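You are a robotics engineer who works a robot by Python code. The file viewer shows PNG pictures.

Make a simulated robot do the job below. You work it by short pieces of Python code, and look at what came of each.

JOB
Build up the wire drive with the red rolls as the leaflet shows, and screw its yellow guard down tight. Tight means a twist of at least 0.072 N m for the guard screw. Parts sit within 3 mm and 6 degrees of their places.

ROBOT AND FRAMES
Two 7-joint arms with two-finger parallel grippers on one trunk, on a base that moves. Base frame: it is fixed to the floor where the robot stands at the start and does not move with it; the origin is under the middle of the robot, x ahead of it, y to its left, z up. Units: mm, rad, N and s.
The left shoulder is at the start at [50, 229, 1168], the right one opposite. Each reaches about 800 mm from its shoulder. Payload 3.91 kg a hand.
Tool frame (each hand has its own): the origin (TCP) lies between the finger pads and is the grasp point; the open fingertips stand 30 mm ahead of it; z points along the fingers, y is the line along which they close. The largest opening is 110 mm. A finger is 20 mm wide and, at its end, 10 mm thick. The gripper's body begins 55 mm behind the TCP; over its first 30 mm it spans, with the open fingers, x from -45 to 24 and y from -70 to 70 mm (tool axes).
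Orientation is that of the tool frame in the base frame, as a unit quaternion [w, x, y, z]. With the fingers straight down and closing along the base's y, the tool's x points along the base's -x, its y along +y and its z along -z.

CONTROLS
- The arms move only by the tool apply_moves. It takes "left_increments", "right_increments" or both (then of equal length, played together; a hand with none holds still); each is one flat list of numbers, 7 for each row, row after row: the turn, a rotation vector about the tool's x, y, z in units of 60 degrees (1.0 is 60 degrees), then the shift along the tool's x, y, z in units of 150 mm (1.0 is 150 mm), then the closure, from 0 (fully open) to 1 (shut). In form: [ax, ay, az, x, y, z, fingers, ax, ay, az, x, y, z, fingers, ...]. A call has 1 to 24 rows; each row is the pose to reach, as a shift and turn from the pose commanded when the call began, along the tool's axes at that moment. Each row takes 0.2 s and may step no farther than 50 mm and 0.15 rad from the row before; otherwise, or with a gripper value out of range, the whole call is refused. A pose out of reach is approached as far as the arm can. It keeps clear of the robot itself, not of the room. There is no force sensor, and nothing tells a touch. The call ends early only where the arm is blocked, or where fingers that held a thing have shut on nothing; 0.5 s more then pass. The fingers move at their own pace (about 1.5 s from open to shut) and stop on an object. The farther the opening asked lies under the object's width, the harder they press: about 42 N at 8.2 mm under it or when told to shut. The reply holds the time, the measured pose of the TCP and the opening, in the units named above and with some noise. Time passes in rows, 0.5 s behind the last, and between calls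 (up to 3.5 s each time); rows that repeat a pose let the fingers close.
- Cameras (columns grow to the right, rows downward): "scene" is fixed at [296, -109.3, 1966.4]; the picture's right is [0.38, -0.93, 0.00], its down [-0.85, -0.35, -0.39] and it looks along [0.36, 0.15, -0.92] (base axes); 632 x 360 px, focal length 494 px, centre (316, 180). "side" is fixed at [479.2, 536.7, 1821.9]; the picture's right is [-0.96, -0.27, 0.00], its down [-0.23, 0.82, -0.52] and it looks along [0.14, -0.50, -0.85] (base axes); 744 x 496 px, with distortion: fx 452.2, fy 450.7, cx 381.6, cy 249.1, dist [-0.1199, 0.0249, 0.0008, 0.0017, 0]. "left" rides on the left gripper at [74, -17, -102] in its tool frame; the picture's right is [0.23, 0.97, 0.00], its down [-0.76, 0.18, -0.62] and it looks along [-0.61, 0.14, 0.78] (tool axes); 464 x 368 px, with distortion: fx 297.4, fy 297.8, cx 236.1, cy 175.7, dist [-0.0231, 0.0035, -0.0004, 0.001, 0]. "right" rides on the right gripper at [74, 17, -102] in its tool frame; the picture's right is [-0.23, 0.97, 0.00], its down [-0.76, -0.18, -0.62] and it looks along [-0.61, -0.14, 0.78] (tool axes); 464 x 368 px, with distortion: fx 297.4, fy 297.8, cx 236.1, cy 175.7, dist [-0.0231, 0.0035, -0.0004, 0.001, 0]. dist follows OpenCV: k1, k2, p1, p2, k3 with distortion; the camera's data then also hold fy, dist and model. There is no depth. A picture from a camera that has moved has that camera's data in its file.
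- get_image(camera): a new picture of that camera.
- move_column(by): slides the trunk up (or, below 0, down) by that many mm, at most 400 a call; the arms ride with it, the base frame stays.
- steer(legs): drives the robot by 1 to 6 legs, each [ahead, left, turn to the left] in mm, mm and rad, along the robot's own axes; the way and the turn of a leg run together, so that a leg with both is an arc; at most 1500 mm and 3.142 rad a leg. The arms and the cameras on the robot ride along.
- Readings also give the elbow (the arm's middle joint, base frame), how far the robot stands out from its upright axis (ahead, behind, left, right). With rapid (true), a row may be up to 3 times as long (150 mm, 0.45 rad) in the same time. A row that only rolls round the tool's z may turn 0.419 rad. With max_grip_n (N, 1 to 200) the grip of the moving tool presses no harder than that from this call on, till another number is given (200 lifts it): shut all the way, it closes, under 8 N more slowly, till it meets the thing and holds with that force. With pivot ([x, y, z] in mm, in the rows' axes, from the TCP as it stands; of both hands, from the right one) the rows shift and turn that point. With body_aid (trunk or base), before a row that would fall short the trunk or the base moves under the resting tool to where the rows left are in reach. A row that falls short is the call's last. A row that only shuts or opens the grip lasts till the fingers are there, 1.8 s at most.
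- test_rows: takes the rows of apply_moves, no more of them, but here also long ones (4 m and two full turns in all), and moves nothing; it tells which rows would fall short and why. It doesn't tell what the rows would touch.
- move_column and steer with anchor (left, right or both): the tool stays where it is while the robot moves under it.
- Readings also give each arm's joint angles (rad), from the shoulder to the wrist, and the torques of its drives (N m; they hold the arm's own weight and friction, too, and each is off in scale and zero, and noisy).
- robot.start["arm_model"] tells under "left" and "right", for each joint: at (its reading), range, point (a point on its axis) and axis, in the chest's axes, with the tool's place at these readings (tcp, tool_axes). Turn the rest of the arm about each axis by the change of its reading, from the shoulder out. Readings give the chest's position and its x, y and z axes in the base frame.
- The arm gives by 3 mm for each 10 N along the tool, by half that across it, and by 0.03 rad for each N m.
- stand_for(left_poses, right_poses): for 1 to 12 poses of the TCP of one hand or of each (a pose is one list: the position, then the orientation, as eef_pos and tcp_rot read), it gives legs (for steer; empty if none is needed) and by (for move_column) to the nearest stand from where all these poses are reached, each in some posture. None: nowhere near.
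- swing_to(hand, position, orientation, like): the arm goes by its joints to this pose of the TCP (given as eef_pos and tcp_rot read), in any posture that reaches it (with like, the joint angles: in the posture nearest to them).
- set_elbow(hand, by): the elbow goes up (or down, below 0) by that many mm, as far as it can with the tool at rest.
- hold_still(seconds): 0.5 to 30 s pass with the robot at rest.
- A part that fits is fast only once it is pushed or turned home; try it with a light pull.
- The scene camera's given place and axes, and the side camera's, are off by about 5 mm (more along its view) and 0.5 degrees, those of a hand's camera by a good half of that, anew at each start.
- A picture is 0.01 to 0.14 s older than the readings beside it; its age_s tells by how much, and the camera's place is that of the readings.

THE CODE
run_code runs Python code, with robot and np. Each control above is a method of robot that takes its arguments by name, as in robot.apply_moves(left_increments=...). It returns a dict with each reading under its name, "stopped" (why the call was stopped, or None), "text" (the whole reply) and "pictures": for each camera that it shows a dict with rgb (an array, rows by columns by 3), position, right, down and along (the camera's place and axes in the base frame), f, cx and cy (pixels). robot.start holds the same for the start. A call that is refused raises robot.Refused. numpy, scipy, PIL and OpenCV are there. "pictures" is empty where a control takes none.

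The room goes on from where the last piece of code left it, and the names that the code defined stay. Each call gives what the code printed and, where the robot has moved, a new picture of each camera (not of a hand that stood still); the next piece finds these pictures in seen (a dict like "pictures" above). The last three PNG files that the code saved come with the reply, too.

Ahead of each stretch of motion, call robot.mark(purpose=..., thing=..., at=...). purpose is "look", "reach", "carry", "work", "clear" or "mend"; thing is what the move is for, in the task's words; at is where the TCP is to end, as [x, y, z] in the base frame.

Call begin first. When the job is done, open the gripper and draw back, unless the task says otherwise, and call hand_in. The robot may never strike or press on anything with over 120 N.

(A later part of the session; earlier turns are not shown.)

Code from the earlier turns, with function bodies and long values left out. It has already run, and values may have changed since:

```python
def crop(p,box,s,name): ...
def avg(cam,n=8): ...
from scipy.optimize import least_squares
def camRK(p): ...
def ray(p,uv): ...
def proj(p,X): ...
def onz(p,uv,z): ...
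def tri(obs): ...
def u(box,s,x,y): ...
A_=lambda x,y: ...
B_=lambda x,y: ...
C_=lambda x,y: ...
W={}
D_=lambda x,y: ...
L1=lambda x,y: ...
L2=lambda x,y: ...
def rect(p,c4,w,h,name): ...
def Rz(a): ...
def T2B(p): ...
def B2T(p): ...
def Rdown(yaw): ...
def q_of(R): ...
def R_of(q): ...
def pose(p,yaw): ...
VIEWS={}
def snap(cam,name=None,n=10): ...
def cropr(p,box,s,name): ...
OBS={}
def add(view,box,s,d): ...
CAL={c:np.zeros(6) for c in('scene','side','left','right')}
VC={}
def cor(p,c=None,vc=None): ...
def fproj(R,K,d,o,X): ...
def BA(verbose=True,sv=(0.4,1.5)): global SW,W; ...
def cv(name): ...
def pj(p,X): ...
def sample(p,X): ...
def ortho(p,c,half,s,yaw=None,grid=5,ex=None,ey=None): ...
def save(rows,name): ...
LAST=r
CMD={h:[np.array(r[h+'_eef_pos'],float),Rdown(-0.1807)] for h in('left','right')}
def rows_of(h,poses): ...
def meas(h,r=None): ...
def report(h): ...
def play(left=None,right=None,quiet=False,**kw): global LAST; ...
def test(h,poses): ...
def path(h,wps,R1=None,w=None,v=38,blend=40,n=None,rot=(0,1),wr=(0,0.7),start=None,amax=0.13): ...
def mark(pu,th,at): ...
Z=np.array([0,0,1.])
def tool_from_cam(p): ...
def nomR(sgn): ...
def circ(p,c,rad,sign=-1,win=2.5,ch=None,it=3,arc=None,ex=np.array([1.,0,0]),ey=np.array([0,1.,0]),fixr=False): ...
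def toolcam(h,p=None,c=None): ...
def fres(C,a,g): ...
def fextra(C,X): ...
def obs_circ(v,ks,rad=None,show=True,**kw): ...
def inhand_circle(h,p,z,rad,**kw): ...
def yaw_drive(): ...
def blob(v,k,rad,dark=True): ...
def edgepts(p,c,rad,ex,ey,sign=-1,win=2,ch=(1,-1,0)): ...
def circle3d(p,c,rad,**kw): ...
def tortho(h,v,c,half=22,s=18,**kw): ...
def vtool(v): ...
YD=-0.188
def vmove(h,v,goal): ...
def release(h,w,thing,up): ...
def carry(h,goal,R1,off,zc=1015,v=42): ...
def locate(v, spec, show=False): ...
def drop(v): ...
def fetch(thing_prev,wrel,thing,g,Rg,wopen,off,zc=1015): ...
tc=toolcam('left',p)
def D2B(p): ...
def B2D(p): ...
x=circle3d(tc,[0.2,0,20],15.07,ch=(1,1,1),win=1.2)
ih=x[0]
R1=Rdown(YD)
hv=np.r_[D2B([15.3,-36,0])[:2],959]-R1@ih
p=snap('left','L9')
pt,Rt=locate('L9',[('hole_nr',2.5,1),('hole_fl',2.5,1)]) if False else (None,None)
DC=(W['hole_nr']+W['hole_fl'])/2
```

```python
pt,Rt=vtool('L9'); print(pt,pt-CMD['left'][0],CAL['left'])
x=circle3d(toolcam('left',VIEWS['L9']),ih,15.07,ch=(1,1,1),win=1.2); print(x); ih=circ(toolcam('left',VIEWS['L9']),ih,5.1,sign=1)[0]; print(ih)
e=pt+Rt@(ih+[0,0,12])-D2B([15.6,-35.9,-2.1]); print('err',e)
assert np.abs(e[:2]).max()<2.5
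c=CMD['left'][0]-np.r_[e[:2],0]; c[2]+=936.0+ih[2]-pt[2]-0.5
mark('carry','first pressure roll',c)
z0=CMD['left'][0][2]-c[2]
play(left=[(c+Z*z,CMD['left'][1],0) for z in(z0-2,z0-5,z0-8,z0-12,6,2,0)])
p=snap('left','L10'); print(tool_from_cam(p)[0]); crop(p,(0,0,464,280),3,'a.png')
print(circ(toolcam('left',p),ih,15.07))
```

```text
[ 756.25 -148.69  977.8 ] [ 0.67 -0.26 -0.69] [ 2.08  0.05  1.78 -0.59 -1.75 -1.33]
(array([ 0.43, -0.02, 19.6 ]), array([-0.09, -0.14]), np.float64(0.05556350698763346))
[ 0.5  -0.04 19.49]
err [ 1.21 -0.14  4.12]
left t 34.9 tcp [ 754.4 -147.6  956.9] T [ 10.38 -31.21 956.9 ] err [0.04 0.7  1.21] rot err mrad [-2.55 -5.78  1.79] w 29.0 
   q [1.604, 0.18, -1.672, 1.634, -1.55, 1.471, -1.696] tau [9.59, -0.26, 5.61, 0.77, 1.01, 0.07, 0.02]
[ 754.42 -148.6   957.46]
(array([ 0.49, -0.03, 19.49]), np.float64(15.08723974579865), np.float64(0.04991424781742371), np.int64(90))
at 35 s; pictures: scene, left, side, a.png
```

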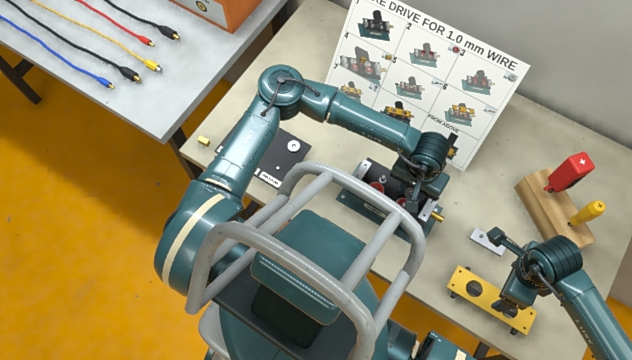

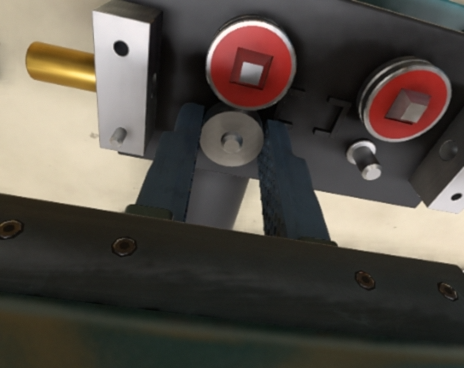

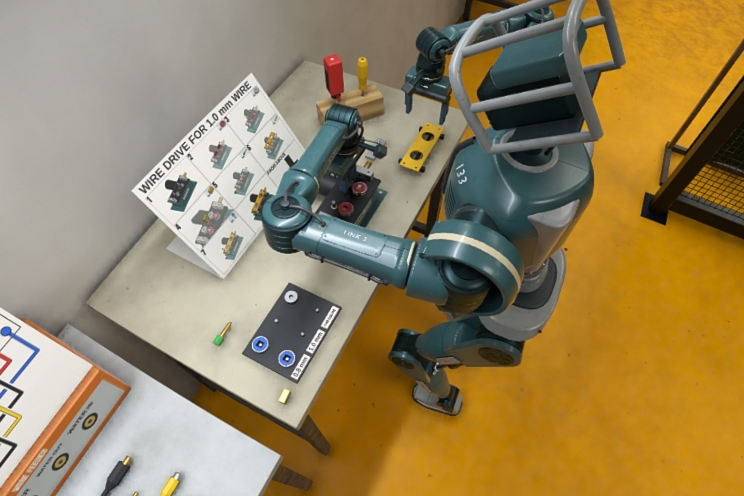

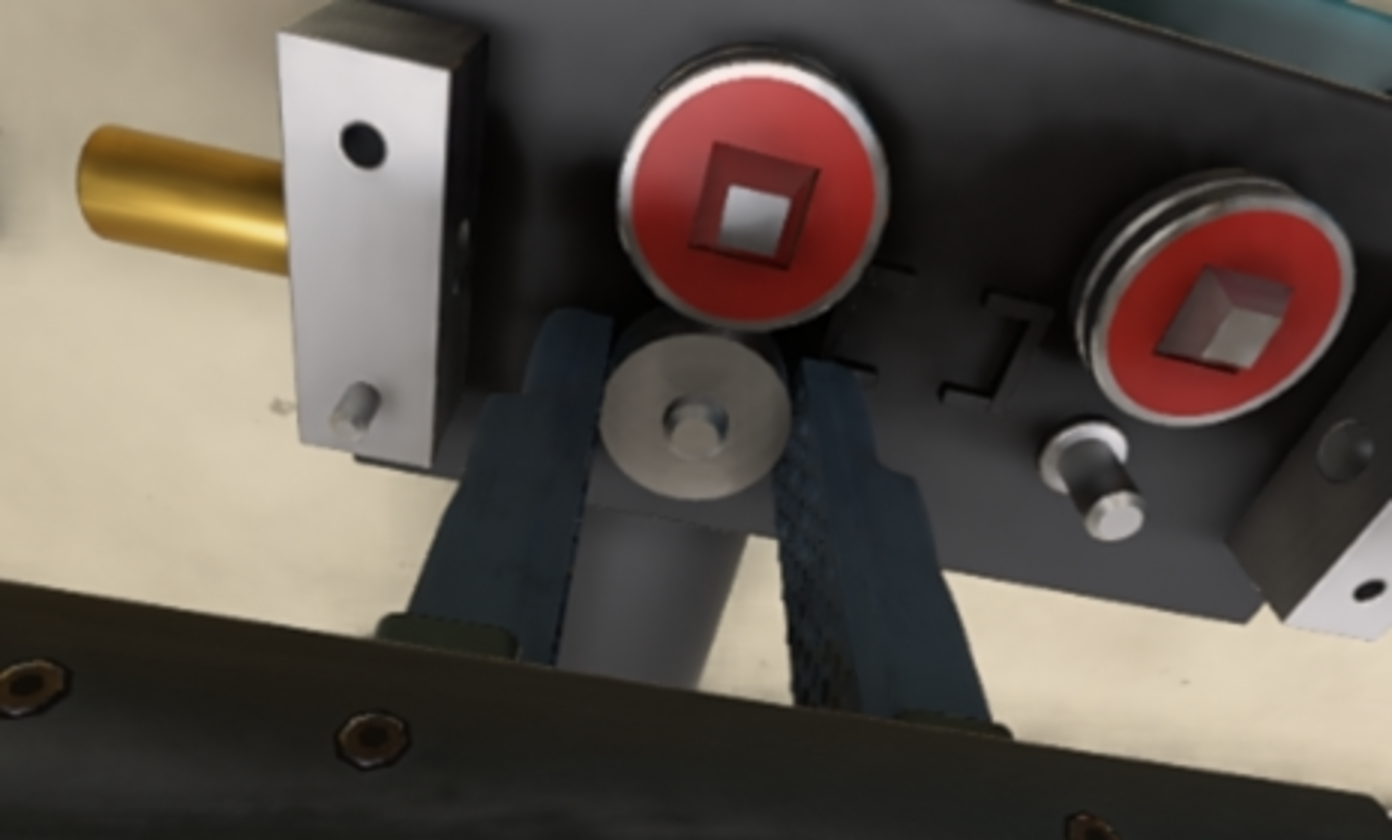

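```python
obs_circ('L10',['roll_r','roll_l'],rad=16.4,ch=[1,-1,0]); add('L10',(0,0),3,dict(sq_r=(755,220),sq_l=(1243,339),dow_r=(347,426),blkR_fo=(301,442),blkR_no=(278,34),blkR_ni=(451,71)))
pt,Rt=locate('L10',[('hole_nr',2.5,1),('hole_fl',2.5,1)]); print('top',B2D(pt+Rt@ih))
fetch('first pressure roll',42,'second pressure roll',np.r_[W['wh_f'][:2],890.5],Rdown(YD),50,np.array([-0.3,0.3,0]))
p=snap('left','L11'); tc=toolcam('left',p)
x=circle3d(tc,circ(tc,[0,0,20],15,win=4)[0],15.07,ch=(1,1,1),win=1.2); print(x); ih=x[0]
assert 27<LAST['left_width']<31 and np.abs(ih-[0,0,20]).max()<3
R1=Rdown(YD); hv=np.r_[D2B([15.5,35.9,0])[:2],959]-R1@ih
mark('carry','second pressure roll',hv)
play(left=carry('left',hv,R1,np.array([0.2,-0.2,0])))
p=snap('left','L12'); crop(p,(0,0,464,280),3,'a.png')
obs_circ('L12',['roll_r','roll_l'],rad=16.4,ch=[1,-1,0])
pt,Rt=locate('L12',[]); ih=circ(toolcam('left',p),ih,5.1,sign=1)[0]; print(ih,B2D(pt+Rt@(ih+[0,0,12])))
```

```text
L10 roll_r [ 720.68 -141.91  936.74] [-0.23  0.07  0.  ] 16.41 0.05 90
L10 roll_l [734.12 -71.4  936.44] [-0.19  0.31  0.  ] 16.46 0.0 90
Traceback (most recent call last):
  File "code32", line 3, in <module>
    pt,Rt=locate('L10',[('hole_nr',2.5,1),('hole_fl',2.5,1)]); print('top',B2D(pt+Rt@ih))
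          ~~~~~~^^^^^^^^^^^^^^^^^^^^^^^^^^^^^^^^^^^^^^^^^^^^^
  File "code25", line 14, in locate
    s=least_squares(lambda x:np.r_[((pj(cor(VIEWS[v],vc=x),[W[k] for k in ks])-[OBS[(v,k)] for k in ks])/0.3).ravel(),x/np.array([.6,.6,.6,2,2,2])],np.zeros(6),loss='soft_l1',f_scale=2)
  File "code25", line 14, in <lambda>
    s=least_squares(lambda x:np.r_[((pj(cor(VIEWS[v],vc=x),[W[k] for k in ks])-[OBS[(v,k)] for k in ks])/0.3).ravel(),x/np.array([.6,.6,.6,2,2,2])],np.zeros(6),loss='soft_l1',f_scale=2)
                                                            ~^^^
KeyError: 'dow_r'
at 35 s; pictures: none, as the robot has not moved
```

```python
W['dow_r']=D2B([18,-85,8.2])
pt,Rt=locate('L10',[('hole_nr',2.5,1),('hole_fl',2.5,1)]); print('top',B2D(pt+Rt@ih))
fetch('first pressure roll',42,'second pressure roll',np.r_[W['wh_f'][:2],890.5],Rdown(YD),50,np.array([-0.3,0.3,0]))
p=snap('left','L11'); tc=toolcam('left',p)
x=circle3d(tc,circ(tc,[0,0,20],15,win=4)[0],15.07,ch=(1,1,1),win=1.2); print(x); ih=x[0]
assert 27<LAST['left_width']<31 and np.abs(ih-[0,0,20]).max()<3
R1=Rdown(YD); hv=np.r_[D2B([15.5,35.9,0])[:2],959]-R1@ih
mark('carry','second pressure roll',hv)
play(left=carry('left',hv,R1,np.array([0.2,-0.2,0])))
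p=snap('left','L12'); crop(p,(0,0,464,280),3,'a.png')
obs_circ('L12',['roll_r','roll_l'],rad=16.4,ch=[1,-1,0])
pt,Rt=locate('L12',[]); ih=circ(toolcam('left',p),ih,5.1,sign=1)[0]; print(ih,B2D(pt+Rt@(ih+[0,0,12])))
```

```text
hole_nr [-0.01  0.01  0.  ] 2.74 0.01 90
   hole_fl [-0.05 -0.18  0.  ] 2.5 0.05 72
view L10 corr [-0.09 -0.2   0.58  2.54 -0.44  0.95] tool [ 754.88 -148.62  957.08] tool-cmd [ 0.52 -0.33  1.39] rot [  -1.31   -7.53 -186.7 ]
top [ 15.54 -35.99  -6.71]
left t 40.6 tcp [796.7 160.4 890. ] T [ -5.31 279.28 890.  ] err [-0.62  0.89 -0.5 ] rot err mrad [-0.38 -3.98  3.78] w 29.4 
   q [1.48, 1.107, -1.761, 1.984, -1.719, 1.337, -2.246] tau [8.03, 0.49, 5.54, 0.29, 0.03, 0.04, 0.0]
(array([ 0.56, -0.01, 19.66]), array([-0.49, -0.08]), np.float64(0.042383213616608906))
left t 43.7 tcp [768.  -76.6 977.1] T [ 10.55  41.08 977.1 ] err [-0.28  1.28 -1.56] rot err mrad [-2.18 -1.8   3.78] w 29.3 
   q [1.639, 0.408, -1.649, 1.798, -1.522, 1.503, -1.761] tau [10.69, 0.45, 6.25, -0.38, -0.06, -0.06, 0.0]
L12 roll_r [ 721.38 -141.15  936.74] [0.48 0.83 0.  ] 16.46 0.05 52
L12 roll_l [734.71 -70.72 936.44] [0.4  0.99 0.  ] 16.52 0.05 90
view L12 corr [-0.75 -0.38 -0.05 -0.54  1.23 -0.15] tool [769.04 -77.73 978.36] tool-cmd [ 0.76  0.15 -0.3 ] rot [  -3.84    1.41 -184.76]
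[ 0.5  -0.03 19.66] [16.01 36.2   2.41]
at 44 s; pictures: scene, left, side, a.png
```

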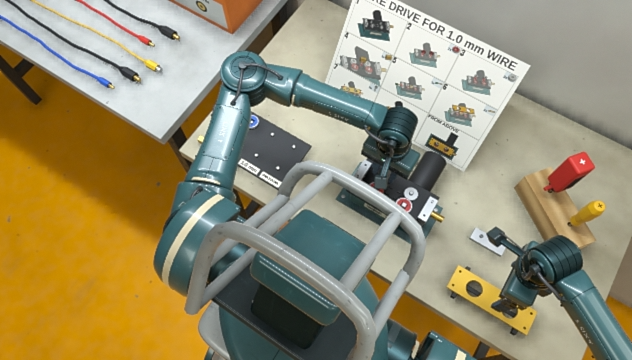

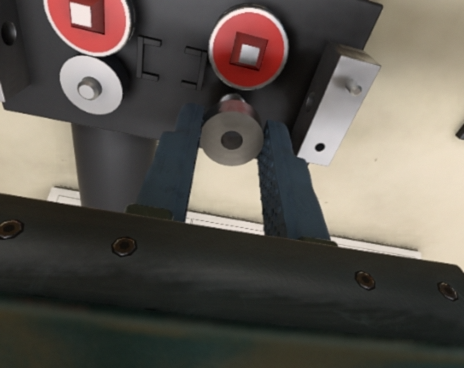

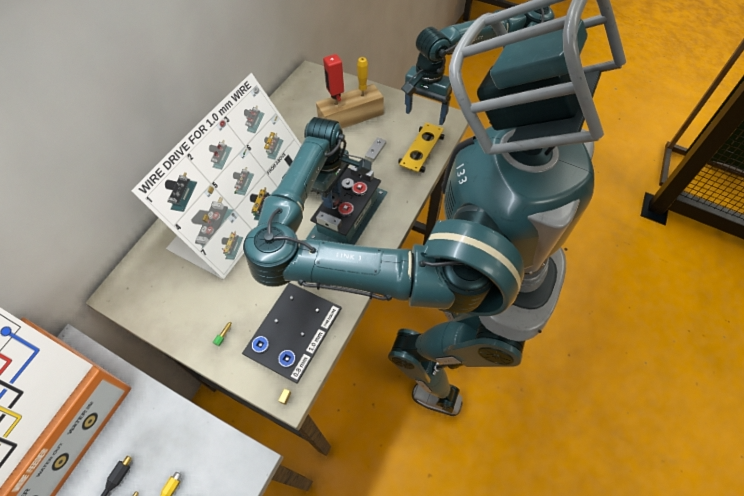

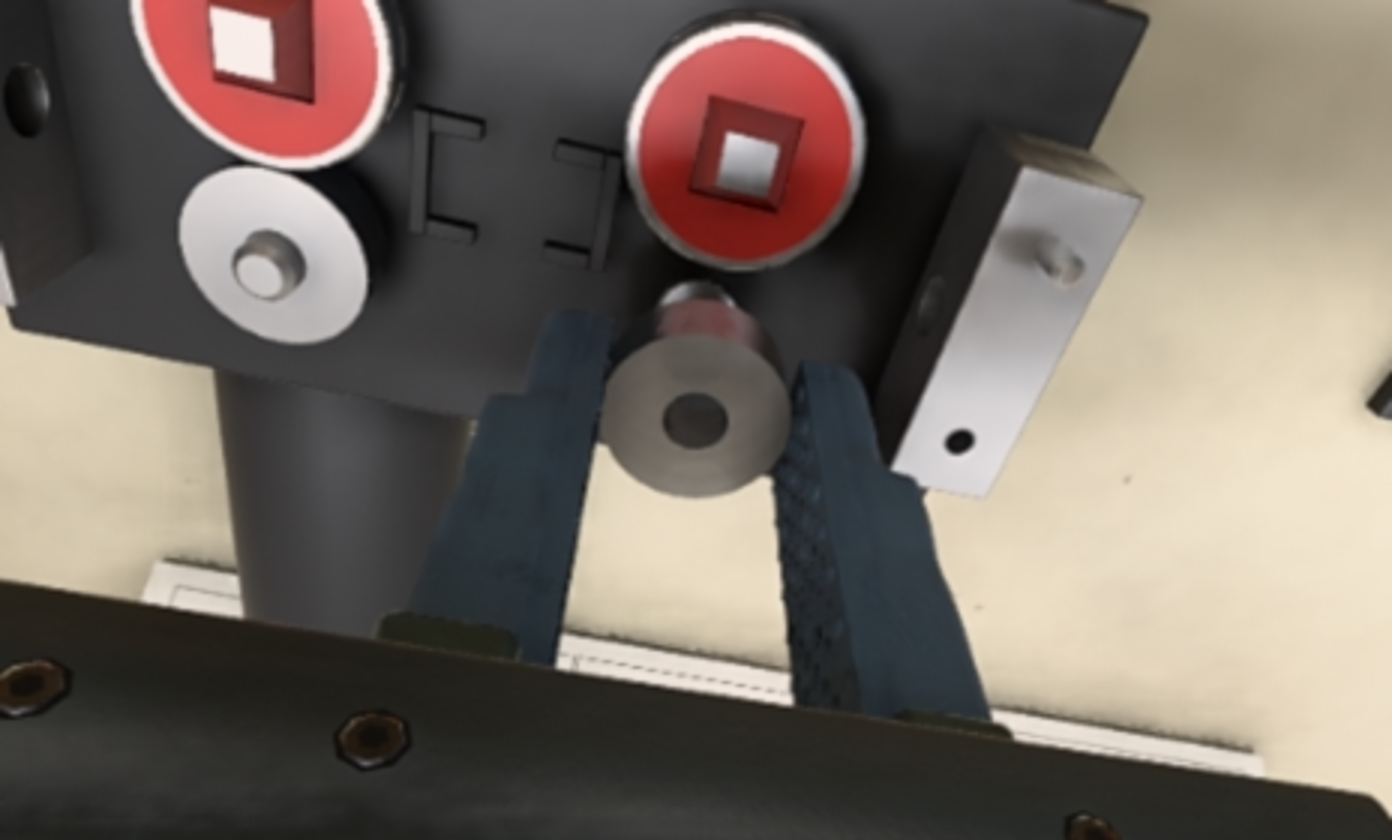

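```python
e=pt+Rt@(ih+[0,0,12])-D2B([15.5,35.9,-2.1])
c=CMD['left'][0]-np.r_[e[:2],0]; c[2]+=936.0+ih[2]-pt[2]-0.3
mark('carry','second pressure roll',c)
z0=CMD['left'][0][2]-c[2]
play(left=[(c+Z*z,CMD['left'][1],0) for z in(z0-2,z0-5,z0-8,z0-12,6,2,0)])
p=snap('left','L13')
obs_circ('L13',['roll_r','roll_l'],rad=16.4,ch=[1,-1,0])
pt,Rt=locate('L13',[('hole_fl',2.5,1)]); ih=circ(toolcam('left',p),ih,15.07)[0]; print(ih,B2D(pt+Rt@ih))
blob('L12','hole_fl',2.5); add('L12',(0,0),3,dict(sq_r=(242,45),sq_l=(747,165),blkL_no=(1144,198),blkL_ni=(1023,167),blkL_fo=(985,497),blkL_fi=(891,473) ))
del OBS[('L12','blkL_fi')]
W['prs_r']=D2B([15.5,-36,-7.7]); obs_circ('L12',['prs_r'],rad=15); obs_circ('L13',['prs_r'],rad=15)
BA(False,sv=(0.6,2)); DC=(W['hole_nr']+W['hole_fl'])/2; print(DC,yaw_drive())
for k in ['prs_r','hole_nr','hole_fl','roll_r','roll_l','dow_l','dow_r','top_nl']: print(k,W[k],B2D(W[k]),SW[k])
def bright(im,g=2.2): return np.clip(im.astype(float)*g,0,255).astype(np.uint8)
save([[bright(ortho(cv(v),D2B([0,0,-21]),(20,25),13,yaw=YD)) for v in vs] for vs in(('L12','L13'),('L9','L10'))],'a.png')
W['brass_t']=tri([(cv('L1'),u((0,0),3,1155,569))(0) if False else u((0,0),3,1155,569)),(cv('SC'),D_(130,449)),(cv('SD'),C_(590,880)),(cv('L0'),u((274,35),7,1208,391))])[0]; print(W['brass_t'])
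save([[ortho(cv(v),W['brass_t'],(20,25),10,yaw=YD) for v in vs] for vs in(('SC','SD'),('L1','L2'))],'b.png')
```

```text
Traceback (most recent call last):
  File "code34", line 17
    W['brass_t']=tri([(cv('L1'),u((0,0),3,1155,569))(0) if False else u((0,0),3,1155,569)),(cv('SC'),D_(130,449)),(cv('SD'),C_(590,880)),(cv('L0'),u((274,35),7,1208,391))])[0]; print(W['brass_t'])
                                                                                         ^
SyntaxError: closing parenthesis ')' does not match opening parenthesis '['
at 44 s; pictures: none, as the robot has not moved
```

```python
e=pt+Rt@(ih+[0,0,12])-D2B([15.5,35.9,-2.1])
c=CMD['left'][0]-np.r_[e[:2],0]; c[2]+=936.0+ih[2]-pt[2]-0.3
mark('carry','second pressure roll',c)
z0=CMD['left'][0][2]-c[2]
play(left=[(c+Z*z,CMD['left'][1],0) for z in(z0-2,z0-5,z0-8,z0-12,6,2,0)])
p=snap('left','L13')
obs_circ('L13',['roll_r','roll_l'],rad=16.4,ch=[1,-1,0])
pt,Rt=locate('L13',[('hole_fl',2.5,1)]); ih=circ(toolcam('left',p),ih,15.07)[0]; print(ih,B2D(pt+Rt@ih))
blob('L12','hole_fl',2.5); add('L12',(0,0),3,dict(sq_r=(242,45),sq_l=(747,165),blkL_no=(1144,198),blkL_ni=(1023,167),blkL_fo=(985,497)))
W['prs_r']=D2B([15.5,-36,-7.7]); obs_circ('L12',['prs_r'],rad=15); obs_circ('L13',['prs_r'],rad=15)
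BA(False,sv=(0.6,2)); DC=(W['hole_nr']+W['hole_fl'])/2; print(DC,yaw_drive())
for k in ['prs_r','hole_nr','hole_fl','roll_r','roll_l','dow_l','dow_r','top_nl']: print(k,W[k],B2D(W[k]),SW[k])
def bright(im,g=2.2): return np.clip(im.astype(float)*g,0,255).astype(np.uint8)
save([[bright(ortho(cv(v),D2B([0,0,-21]),(20,25),13,yaw=YD)) for v in vs] for vs in(('L12','L13'),('L9','L10'))],'a.png')
W['brass_t']=tri([(cv('L1'),u((0,0),3,1155,569)),(cv('SC'),D_(130,449)),(cv('SD'),C_(590,880)),(cv('L0'),u((274,35),7,1208,391))])[0]; print(W['brass_t'])
save([[ortho(cv(v),W['brass_t'],(20,25),10,yaw=YD) for v in vs] for vs in(('SC','SD'),('L1','L2'))],'b.png')
```

```text
left t 45.6 tcp [768.1 -77.  956.2] T [ 10.72  40.7  956.2 ] err [0.37 1.08 0.53] rot err mrad [-0.38 -3.98  3.78] w 29.3 
   q [1.602, 0.405, -1.677, 1.798, -1.566, 1.47, -1.756] tau [10.18, 0.14, 6.28, -0.25, 0.23, -0.13, -0.02]
L13 roll_r [ 719.94 -141.64  936.74] [-0.96  0.34  0.  ] 16.42 0.05 60
L13 roll_l [733.44 -71.38 936.44] [-0.86  0.33  0.  ] 16.52 0.05 90
   hole_fl [0.03 0.04 0.  ] 2.57 0.05 90
view L13 corr [-0.31  0.56  0.59  0.68  0.3   0.91] tool [768.22 -78.23 956.24] tool-cmd [ 0.49 -0.16  0.57] rot [  -3.05   -1.07 -185.46]
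[ 0.52 -0.01 19.66] [15.34 35.63 -7.71]
L12 hole_fl [-0.02  0.12  0.  ] 2.59 0.05 90
L12 prs_r [ 754.07 -148.46  936.59] [-0.42  0.15  0.  ] 15.1 0.05 90
L13 prs_r [ 754.07 -148.5   936.59] [-0.42  0.11  0.  ] 15.08 0.05 90
[ 745.9  -110.23  944.4 ] [-186.21 -190.3  -178.05 -185.33 -188.36 -185.17]
prs_r [ 753.57 -147.83  937.51] [ 14.56 -35.5   -6.89] [1.37 1.54 2.88]
hole_nr [ 712.55 -190.24  944.23] [-17.81 -84.83  -0.17] [0.43 0.37 0.82]
hole_fl [779.24 -30.22 944.56] [17.81 84.83  0.17] [0.48 0.35 0.66]
roll_r [ 720.86 -141.83  936.76] [-18.69 -35.72  -7.64] [0.38 0.29 0.65]
roll_l [734.23 -71.58 936.56] [-18.68  35.79  -7.84] [0.39 0.29 0.66]
dow_l [743.71 -23.62 952.79] [-18.34  84.68   8.4 ] [0.57 0.44 0.82]
dow_r [ 749.51 -198.25  949.69] [ 20.   -85.79   5.29] [1.45 1.04 2.39]
top_nl [714.77  -8.86 920.41] [-49.53  93.77 -23.99] [0.42 0.39 0.78]
[729.16 377.59 868.99]
at 46 s; pictures: scene, left, side, a.png, b.png
```

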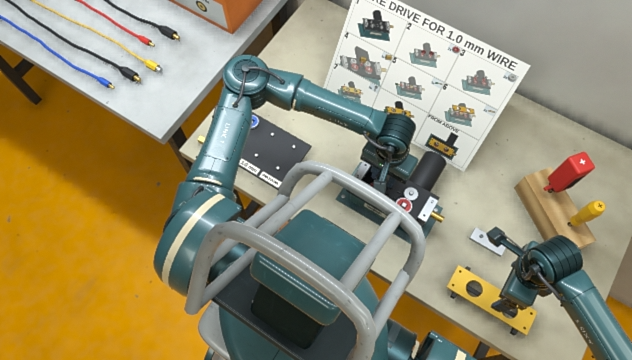

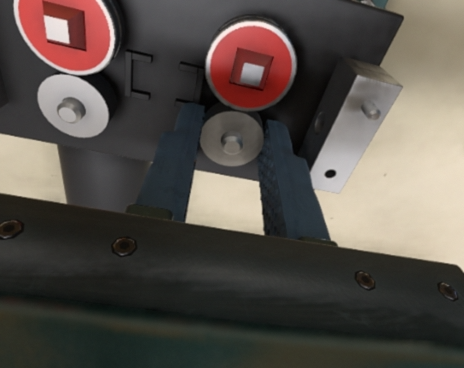

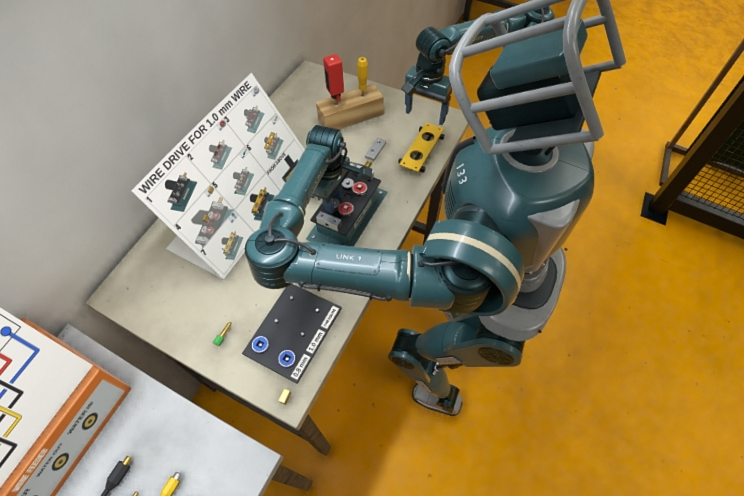

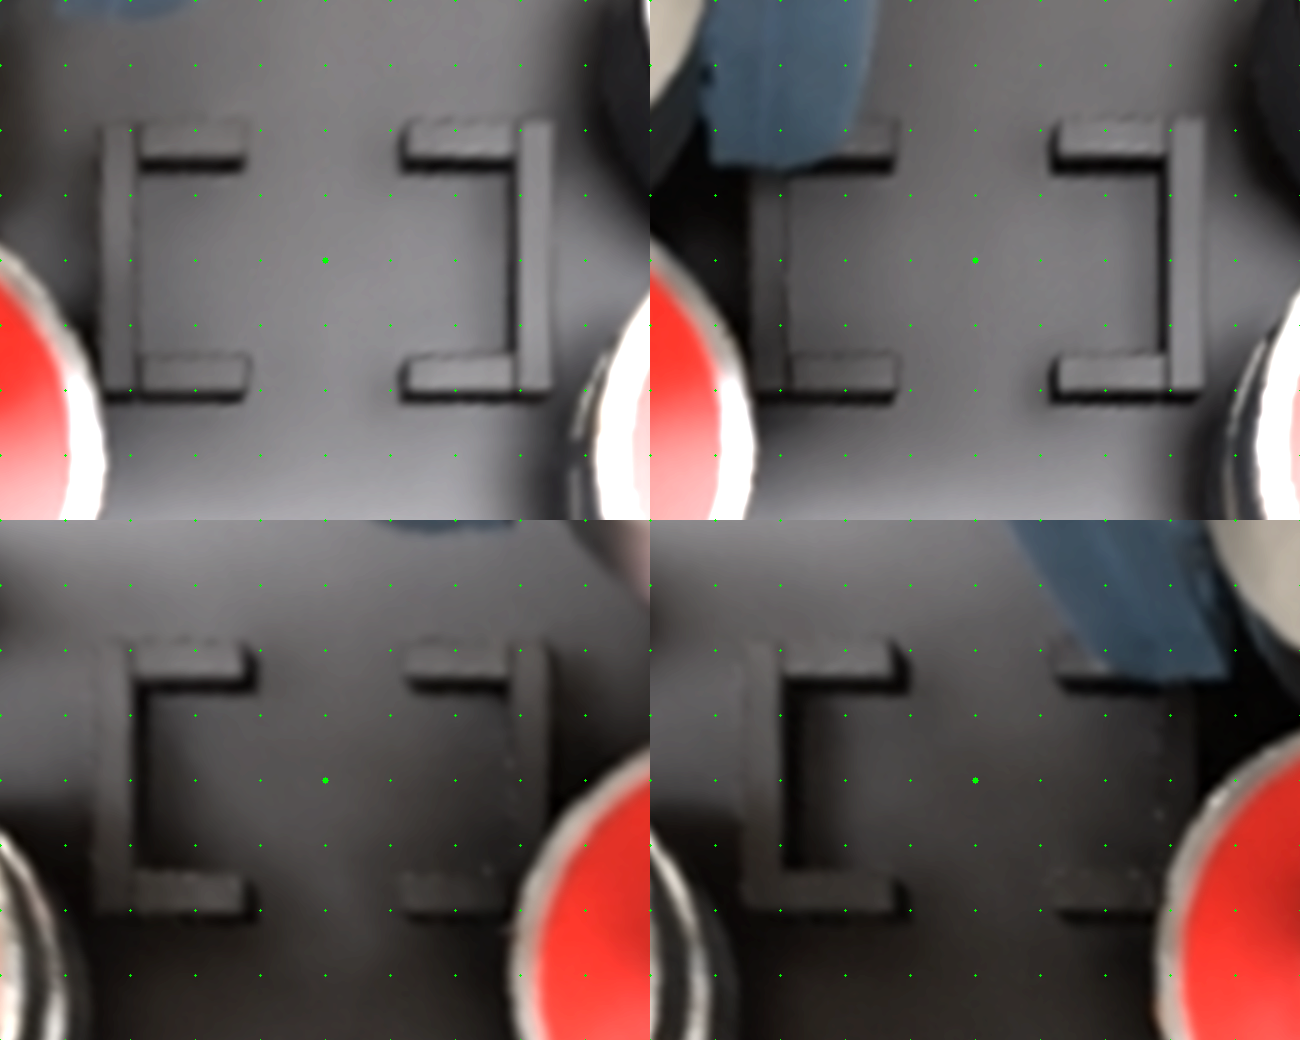

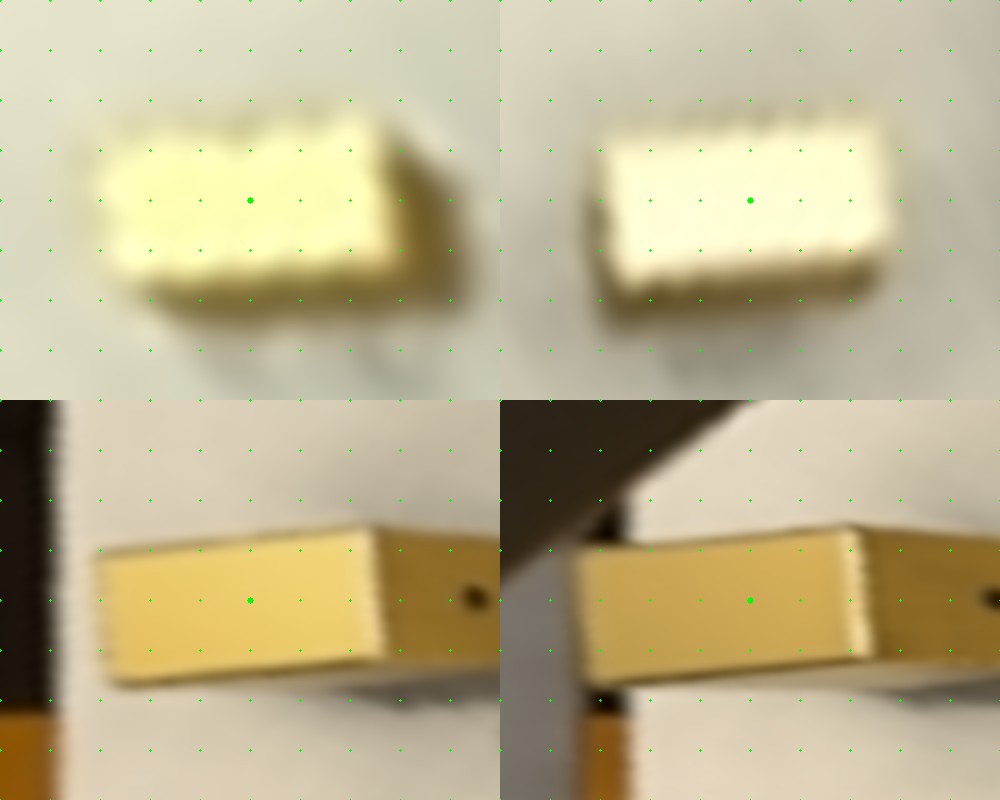

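```python
YD=-0.187
def fetch2(thing_prev,wrel,thing,g,Rg,wopen,off,zc=1015,close=True,run=True):
    p0,R0=CMD['left']; c=np.array(g)-off
    ps=path('left',[np.r_[p0[:2],zc],np.r_[c[:2],1005],c+Z*(25 if close else 0)],Rg,w=wopen,blend=75,rot=(0.05,0.97),wr=(0.2,0.6),v=44,start=(p0,R0,wrel),amax=0.145)
    if close: ps=ps[:-1]+[(c+Z*z,Rg,wopen) for z in(20,9,2,0)]+[(c,Rg,0)]
    print(len(ps))
    if not run: return test('left',ps)
    mark('clear',thing_prev,p0)
    play(left=[(p0,R0,wrel)],quiet=True)
    mark('reach',thing,g)
    play(left=ps)
gb=np.r_[W['brass_t'][:2]+[-0.5,0],888.5]
fetch2('second pressure roll',42,'brass middle guide',gb,Rdown(YD+np.radians(95.5)),36,np.array([0.3,0.3,0]),run=False)
```

```text
21
every row is in reach
at 46 s; pictures: scene, side
```

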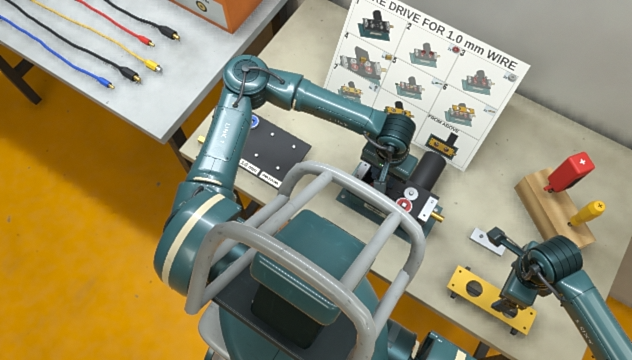

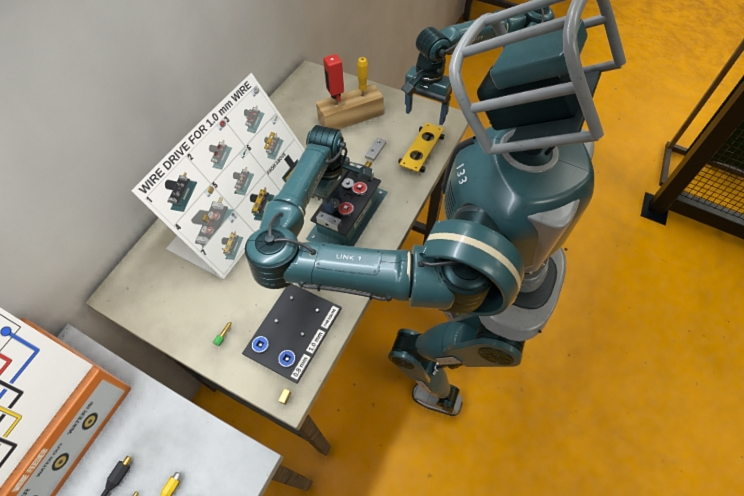

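```python
fetch2('second pressure roll',42,'brass middle guide',gb,Rdown(YD+np.radians(95.5)),36,np.array([0.3,0.3,0]))
p=snap('left','L14'); print(tool_from_cam(p)[0]); crop(p,(150,60,310,210),7,'a.png')
save([[tortho('left','L14',[0,0,18],22,16),ortho(toolcam('left',p),[14,0,25],22,16,ex=-Z,ey=np.array([0,1.,0]))]],'b.png')
```

```text
21
left t 51.6 tcp [728.8 379.2 887.5] T [-112.71  481.64  887.5 ] err [ 0.44  1.91 -1.  ] rot err mrad [ 0.    0.   -0.93] w 0.0 
   q [1.585, 1.758, -1.885, 1.993, -1.698, 1.299, -1.229] tau [2.9, -0.24, 5.59, 0.29, 0.04, -0.06, -0.01]
[728.17 377.59 887.48]
at 52 s; pictures: scene, left, side, a.png, b.png
```

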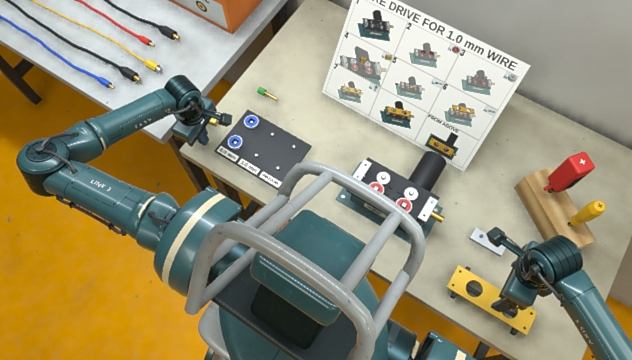

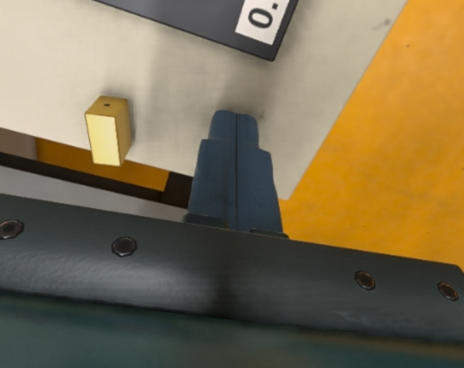

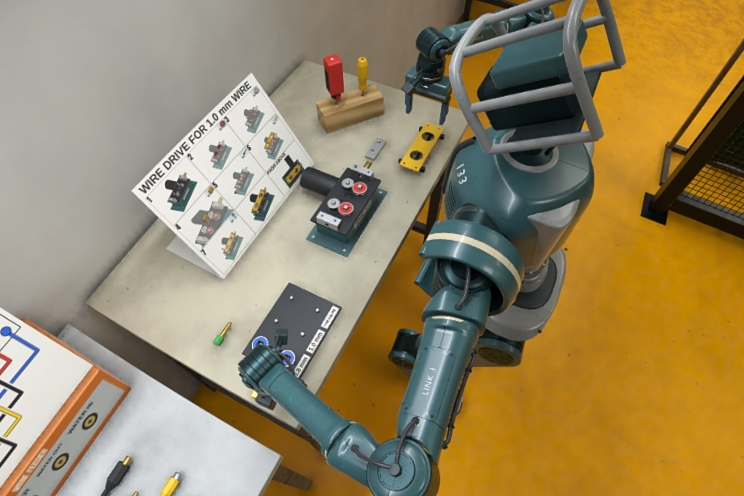

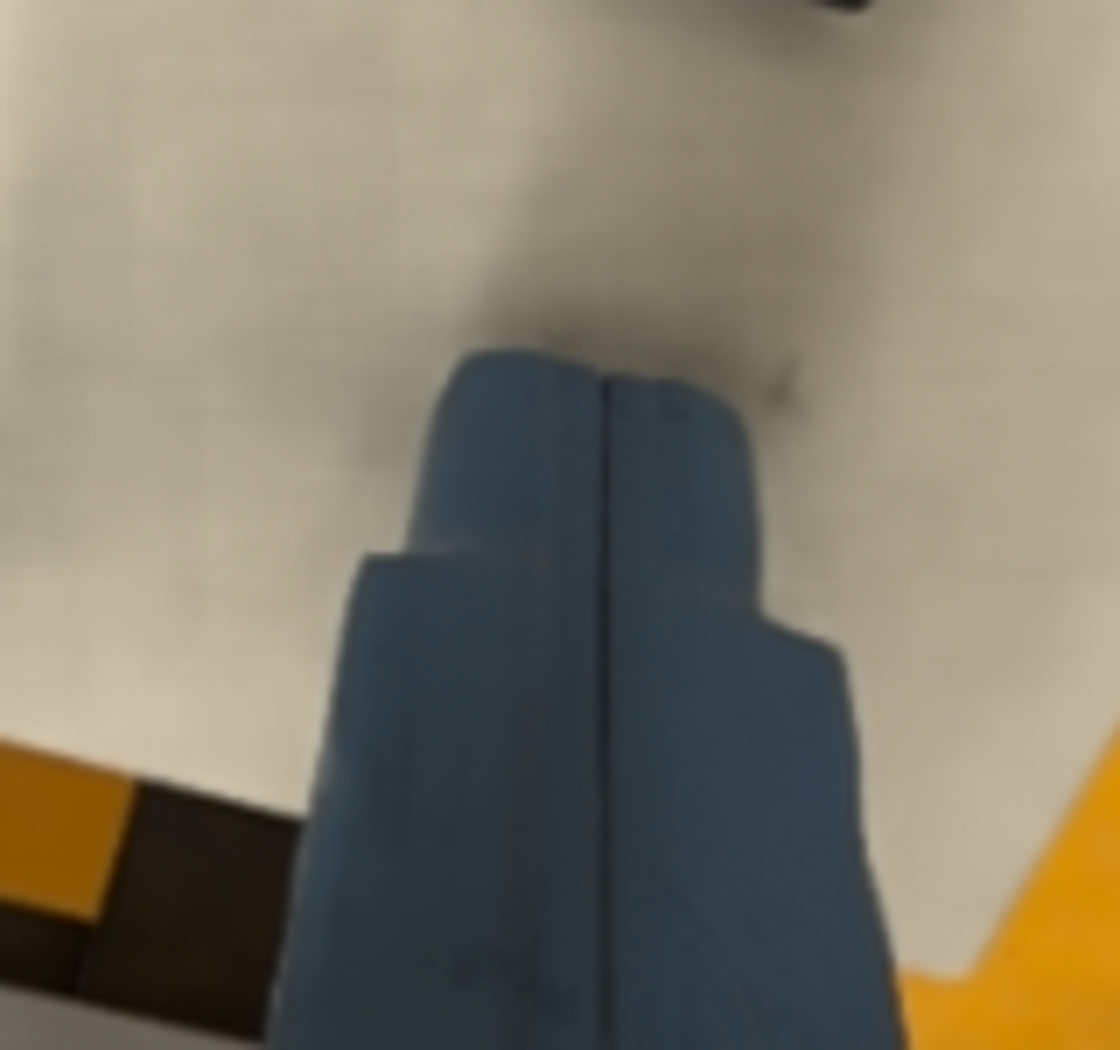

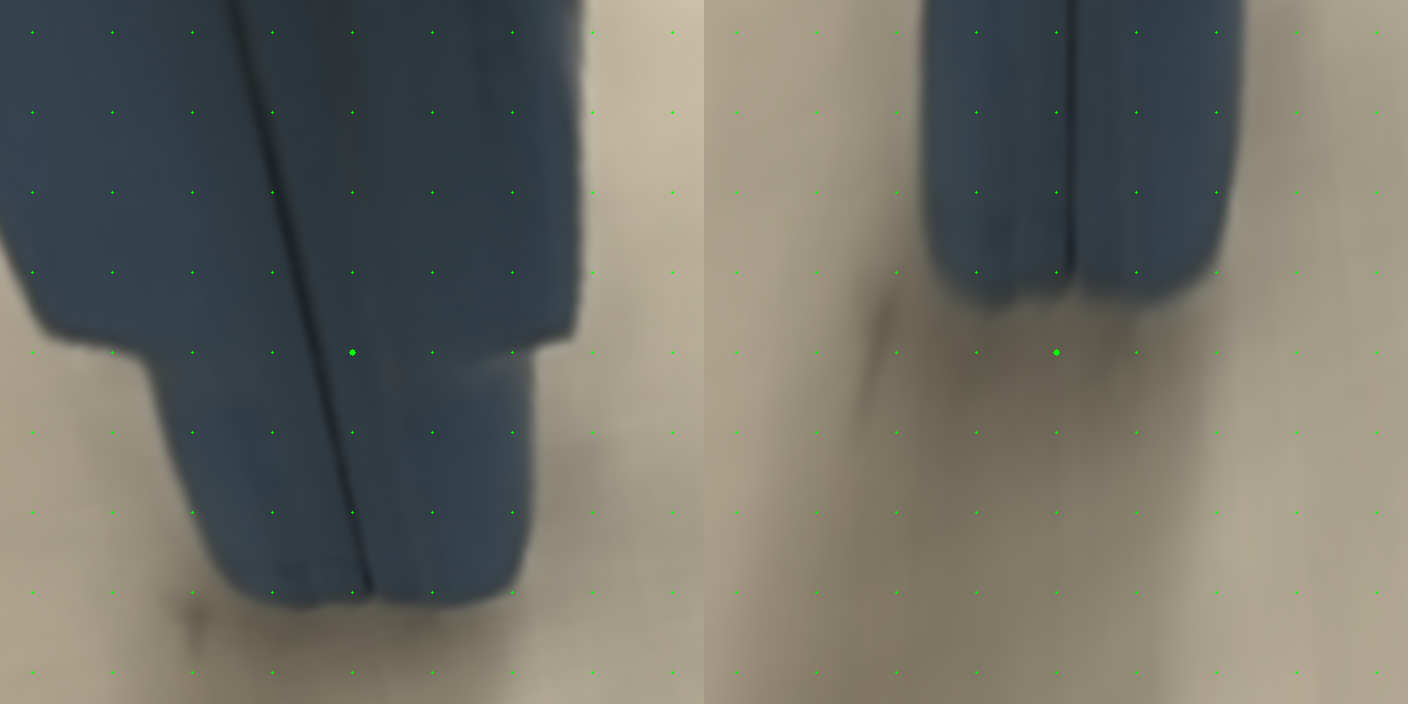

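```python
print(LAST['text'])
crop(VIEWS['L14'],(70,85,150,175),12,'a.png')
crop(VIEWS['L1'],(350,150,410,215),14,'b.png')
crop(VIEWS['L2'],(380,195,450,265),13,'c.png')
```

```text
clock: 51.6
left_eef_pos: [728.8, 379.2, 887.5]
left_tcp_rot: [0.0, -0.674, 0.739, 0.0]
left_width: 0.0
left_joint angles: [1.585, 1.758, -1.885, 1.993, -1.698, 1.299, -1.229]
left_joint torques: [2.9, -0.24, 5.59, 0.29, 0.04, -0.06, -0.01]
left_elbow: [456.1, 482.2, 1160.1]
right_eef_pos: [610.9, -379.1, 1018.7]
right_tcp_rot: [-0.001, 0.771, 0.637, -0.002]
right_width: 84.8
right_joint angles: [1.803, 1.332, -1.66, 2.337, -1.435, 1.634, -0.557]
right_joint torques: [6.71, -1.1, 4.93, -0.83, -0.02, -0.1, -0.05]
right_elbow: [394.0, -587.4, 1186.5]
left joints allow a turn about the tool's z of: [1.745, -4.189]
trunk travel left (down, up): [-388.0, 115.0]
robot x, y, heading: [350.3, -44.4, -0.181]
stands out: [375.0, 295.0, 593.0, 587.0]
chest position: [350.1, -43.6, 1168.0]
chest axes: [[0.9837, -0.1798, 0.0], [0.1798, 0.9837, 0.0], [0.0, 0.0, 1.0]]
at 52 s; pictures: a.png, b.png, c.png
```

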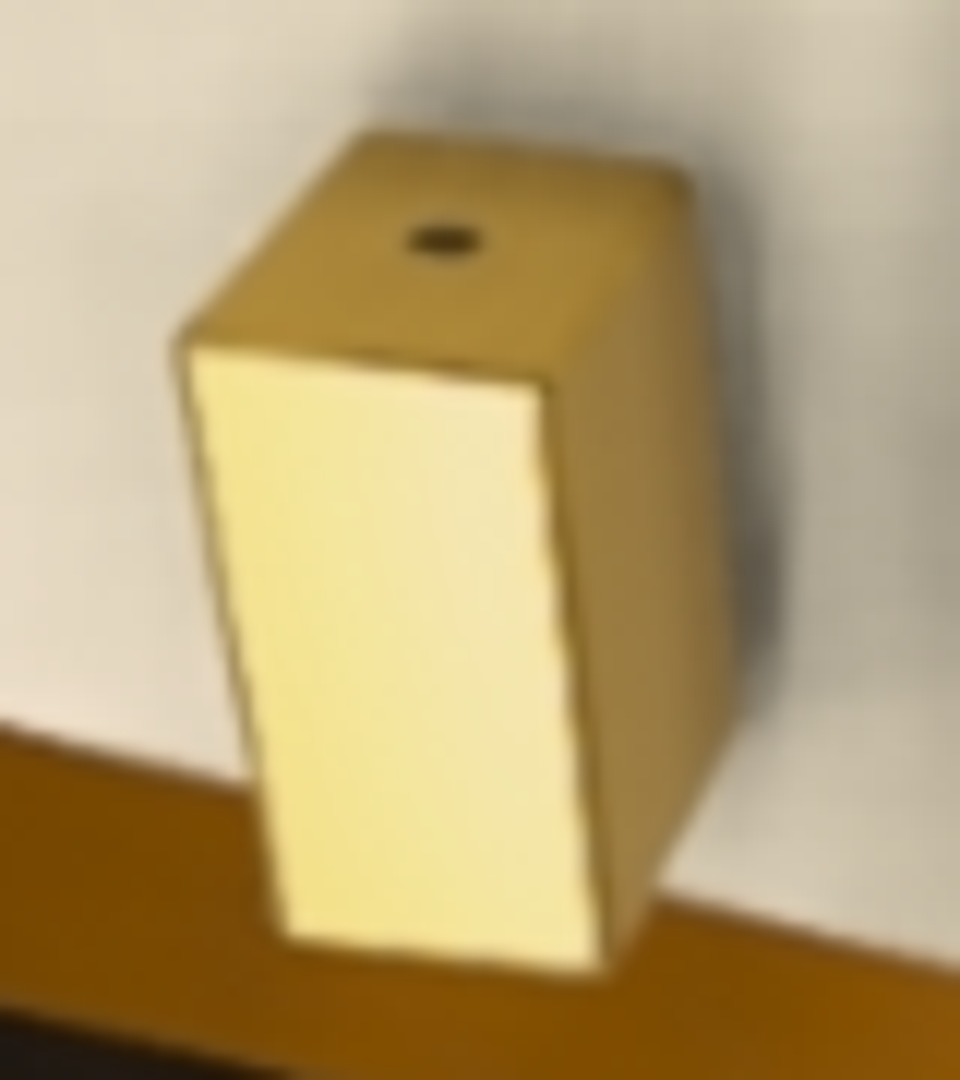

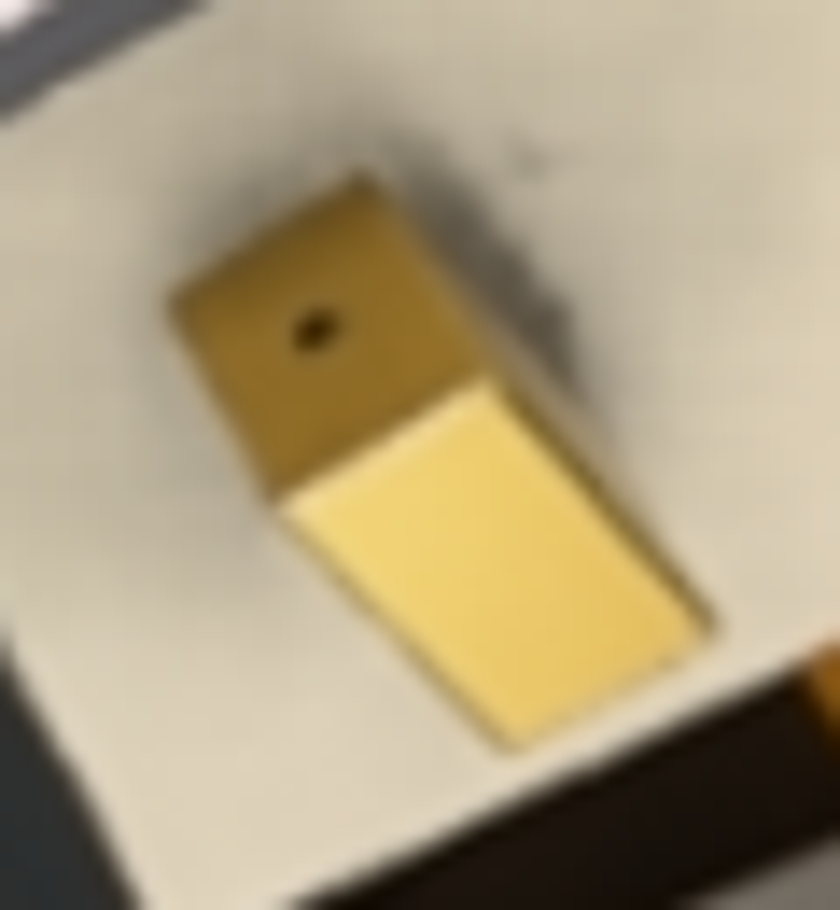

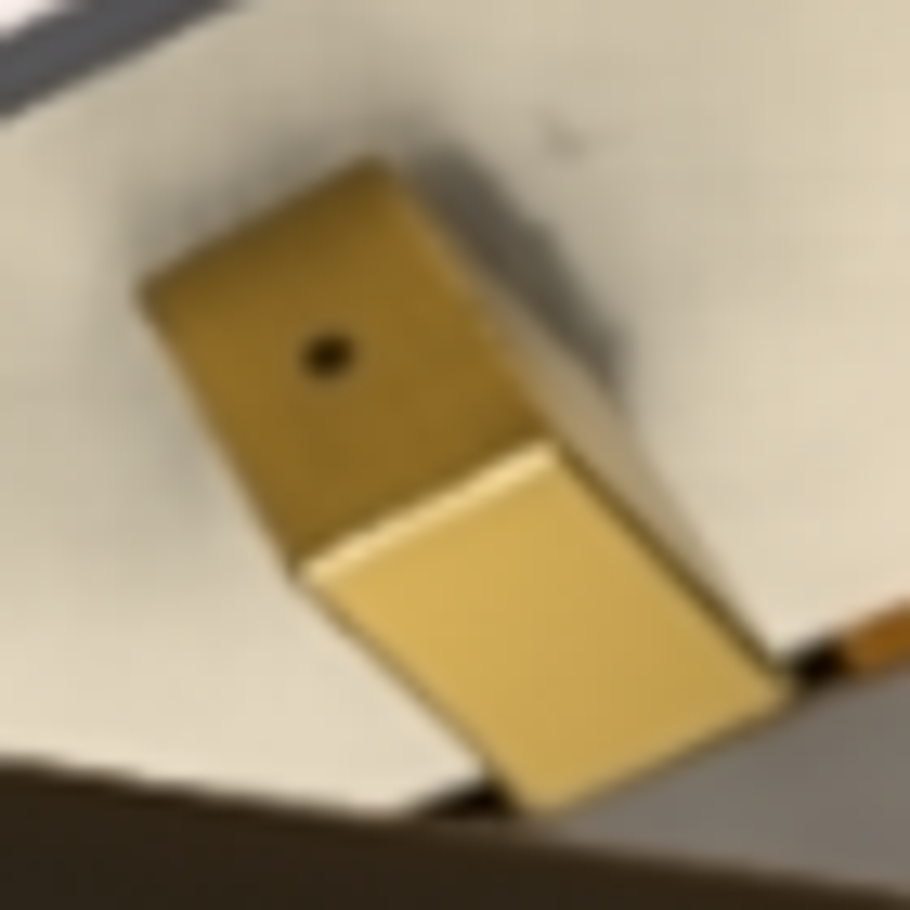

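```python
crop(VIEWS['L14'],(225,0,325,80),8,'a.png')
def boxfit(v,obs,hole,zt=852.7,L=28,Wd=14):
    p=cv(v)
    def X(x,s): return np.r_[x[:2],x[4]]+Rz(YD+x[2])@np.array([s[0]*Wd/2,s[1]*L/2,s[2]*x[3]])
    s=least_squares(lambda x:np.r_[np.concatenate([pj(p,X(x,sg))[0]-uv for sg,uv in obs]),pj(p,X(x,(0,-1,x[5])))[0]-hole,(x[4]-zt)*0.5],[750,377,0.1,18,zt,0.5])
    print(v,s.x,np.degrees(s.x[2]),np.abs(s.fun).max()); return s.x
f=lambda x,y:u((70,85),12,x,y)
xb=boxfit('L14',[((1,-1,1),f(168,340)),((-1,-1,1),f(548,385)),((1,1,1),f(277,938)),((-1,1,1),f(615,978)),((1,-1,0),f(362,125)),((-1,-1,0),f(695,165))],f(444,241))
f=lambda x,y:u((380,195),13,x,y)
boxfit('L2',[((1,-1,1),f(290,572)),((-1,-1,1),f(555,430)),((1,1,1),f(535,830)),((-1,1,1),f(810,695)),((1,-1,0),f(128,288)),((-1,-1,0),f(380,148))],f(327,357))
f=lambda x,y:u((350,150),14,x,y)
boxfit('L1',[((1,-1,1),f(268,505)),((-1,-1,1),f(490,372)),((1,1,1),f(505,760)),((-1,1,1),f(728,628)),((1,-1,0),f(160,300)),((-1,-1,0),f(368,167))],f(315,331))
print(np.array([B2T(x[0]) for x in path('left',[np.r_[D2B([15,36,0])[:2],1015],np.r_[gb[:2],1005],gb+Z*25],Rdown(YD+np.radians(95.5)),w=36,blend=75,rot=(0.05,0.97),wr=(0.2,0.6),v=44,start=(D2B([15,36,11]),Rdown(YD),42),amax=0.145)]))
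```

```text
L14 [787.84 384.84   0.17  18.82 850.24   0.49] 9.930353833738284 1.2318992457732634
L2 [728.1  376.43   0.09  18.92 852.7    0.49] 5.321504791390256 0.7218453784614098
L1 [728.14 376.72   0.1   18.33 852.31   0.49] 5.593538255549081 0.44033275697100294
[[  10.08   39.92  964.16]
 [  10.08   39.92  981.7 ]
 [   6.99   51.01 1003.59]
 [  -2.03   83.41 1012.44]
 [ -13.79  125.6  1013.05]
 [ -25.55  167.82 1012.09]
 [ -37.32  210.04 1011.13]
 [ -49.08  252.26 1010.18]
 [ -60.84  294.47 1009.22]
 [ -72.61  336.69 1008.26]
 [ -84.37  378.91 1007.3 ]
 [ -96.13  421.11 1005.88]
 [-107.35  461.4   994.16]
 [-112.4   479.52  966.08]
 [-112.55  480.03  939.8 ]
 [-112.55  480.03  922.27]
 [-112.55  480.03  913.5 ]]
at 52 s; pictures: a.png
```

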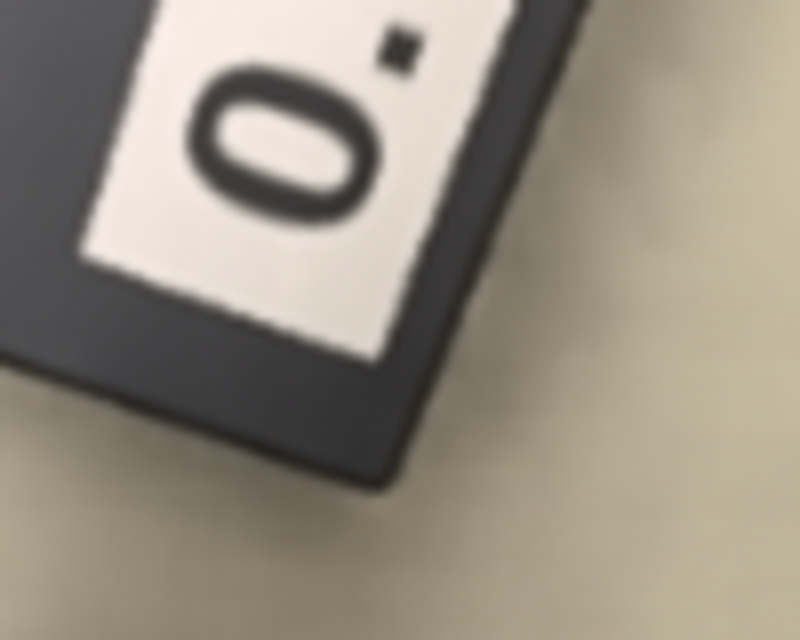

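```python
gb=np.array([787.2,383.7,888.5]); Rg=Rdown(YD+np.radians(100)); p0=CMD['left'][0]
mark('mend','brass middle guide',gb+Z*25)
play(left=path('left',[p0+Z*40,gb+Z*42,gb+Z*25],Rg,w=42,v=22,blend=25,wr=(0,0.3)))
p=snap('left','L15'); print(tool_from_cam(p)[0]); crop(p,(150,60,310,210),7,'a.png')
VC['L15']=np.zeros(6); pt,Rt=vtool('L15')
save([[tortho('left','L15',[0,0,pt[2]-871],25,16)]],'b.png')
```

```text
left t 53.4 tcp [785.9 386.  914.3] T [-57.87 498.94 914.3 ] err [-1.3  2.3  0.8] rot err mrad [-1.42 -1.41 -1.68] w 42.4 
   q [1.583, 1.606, -1.787, 1.799, -1.614, 1.37, -1.208] tau [4.31, 0.38, 5.89, 0.11, -0.06, -0.11, 0.03]
[786.54 384.16 913.7 ]
at 53 s; pictures: scene, left, side, a.png, b.png
```

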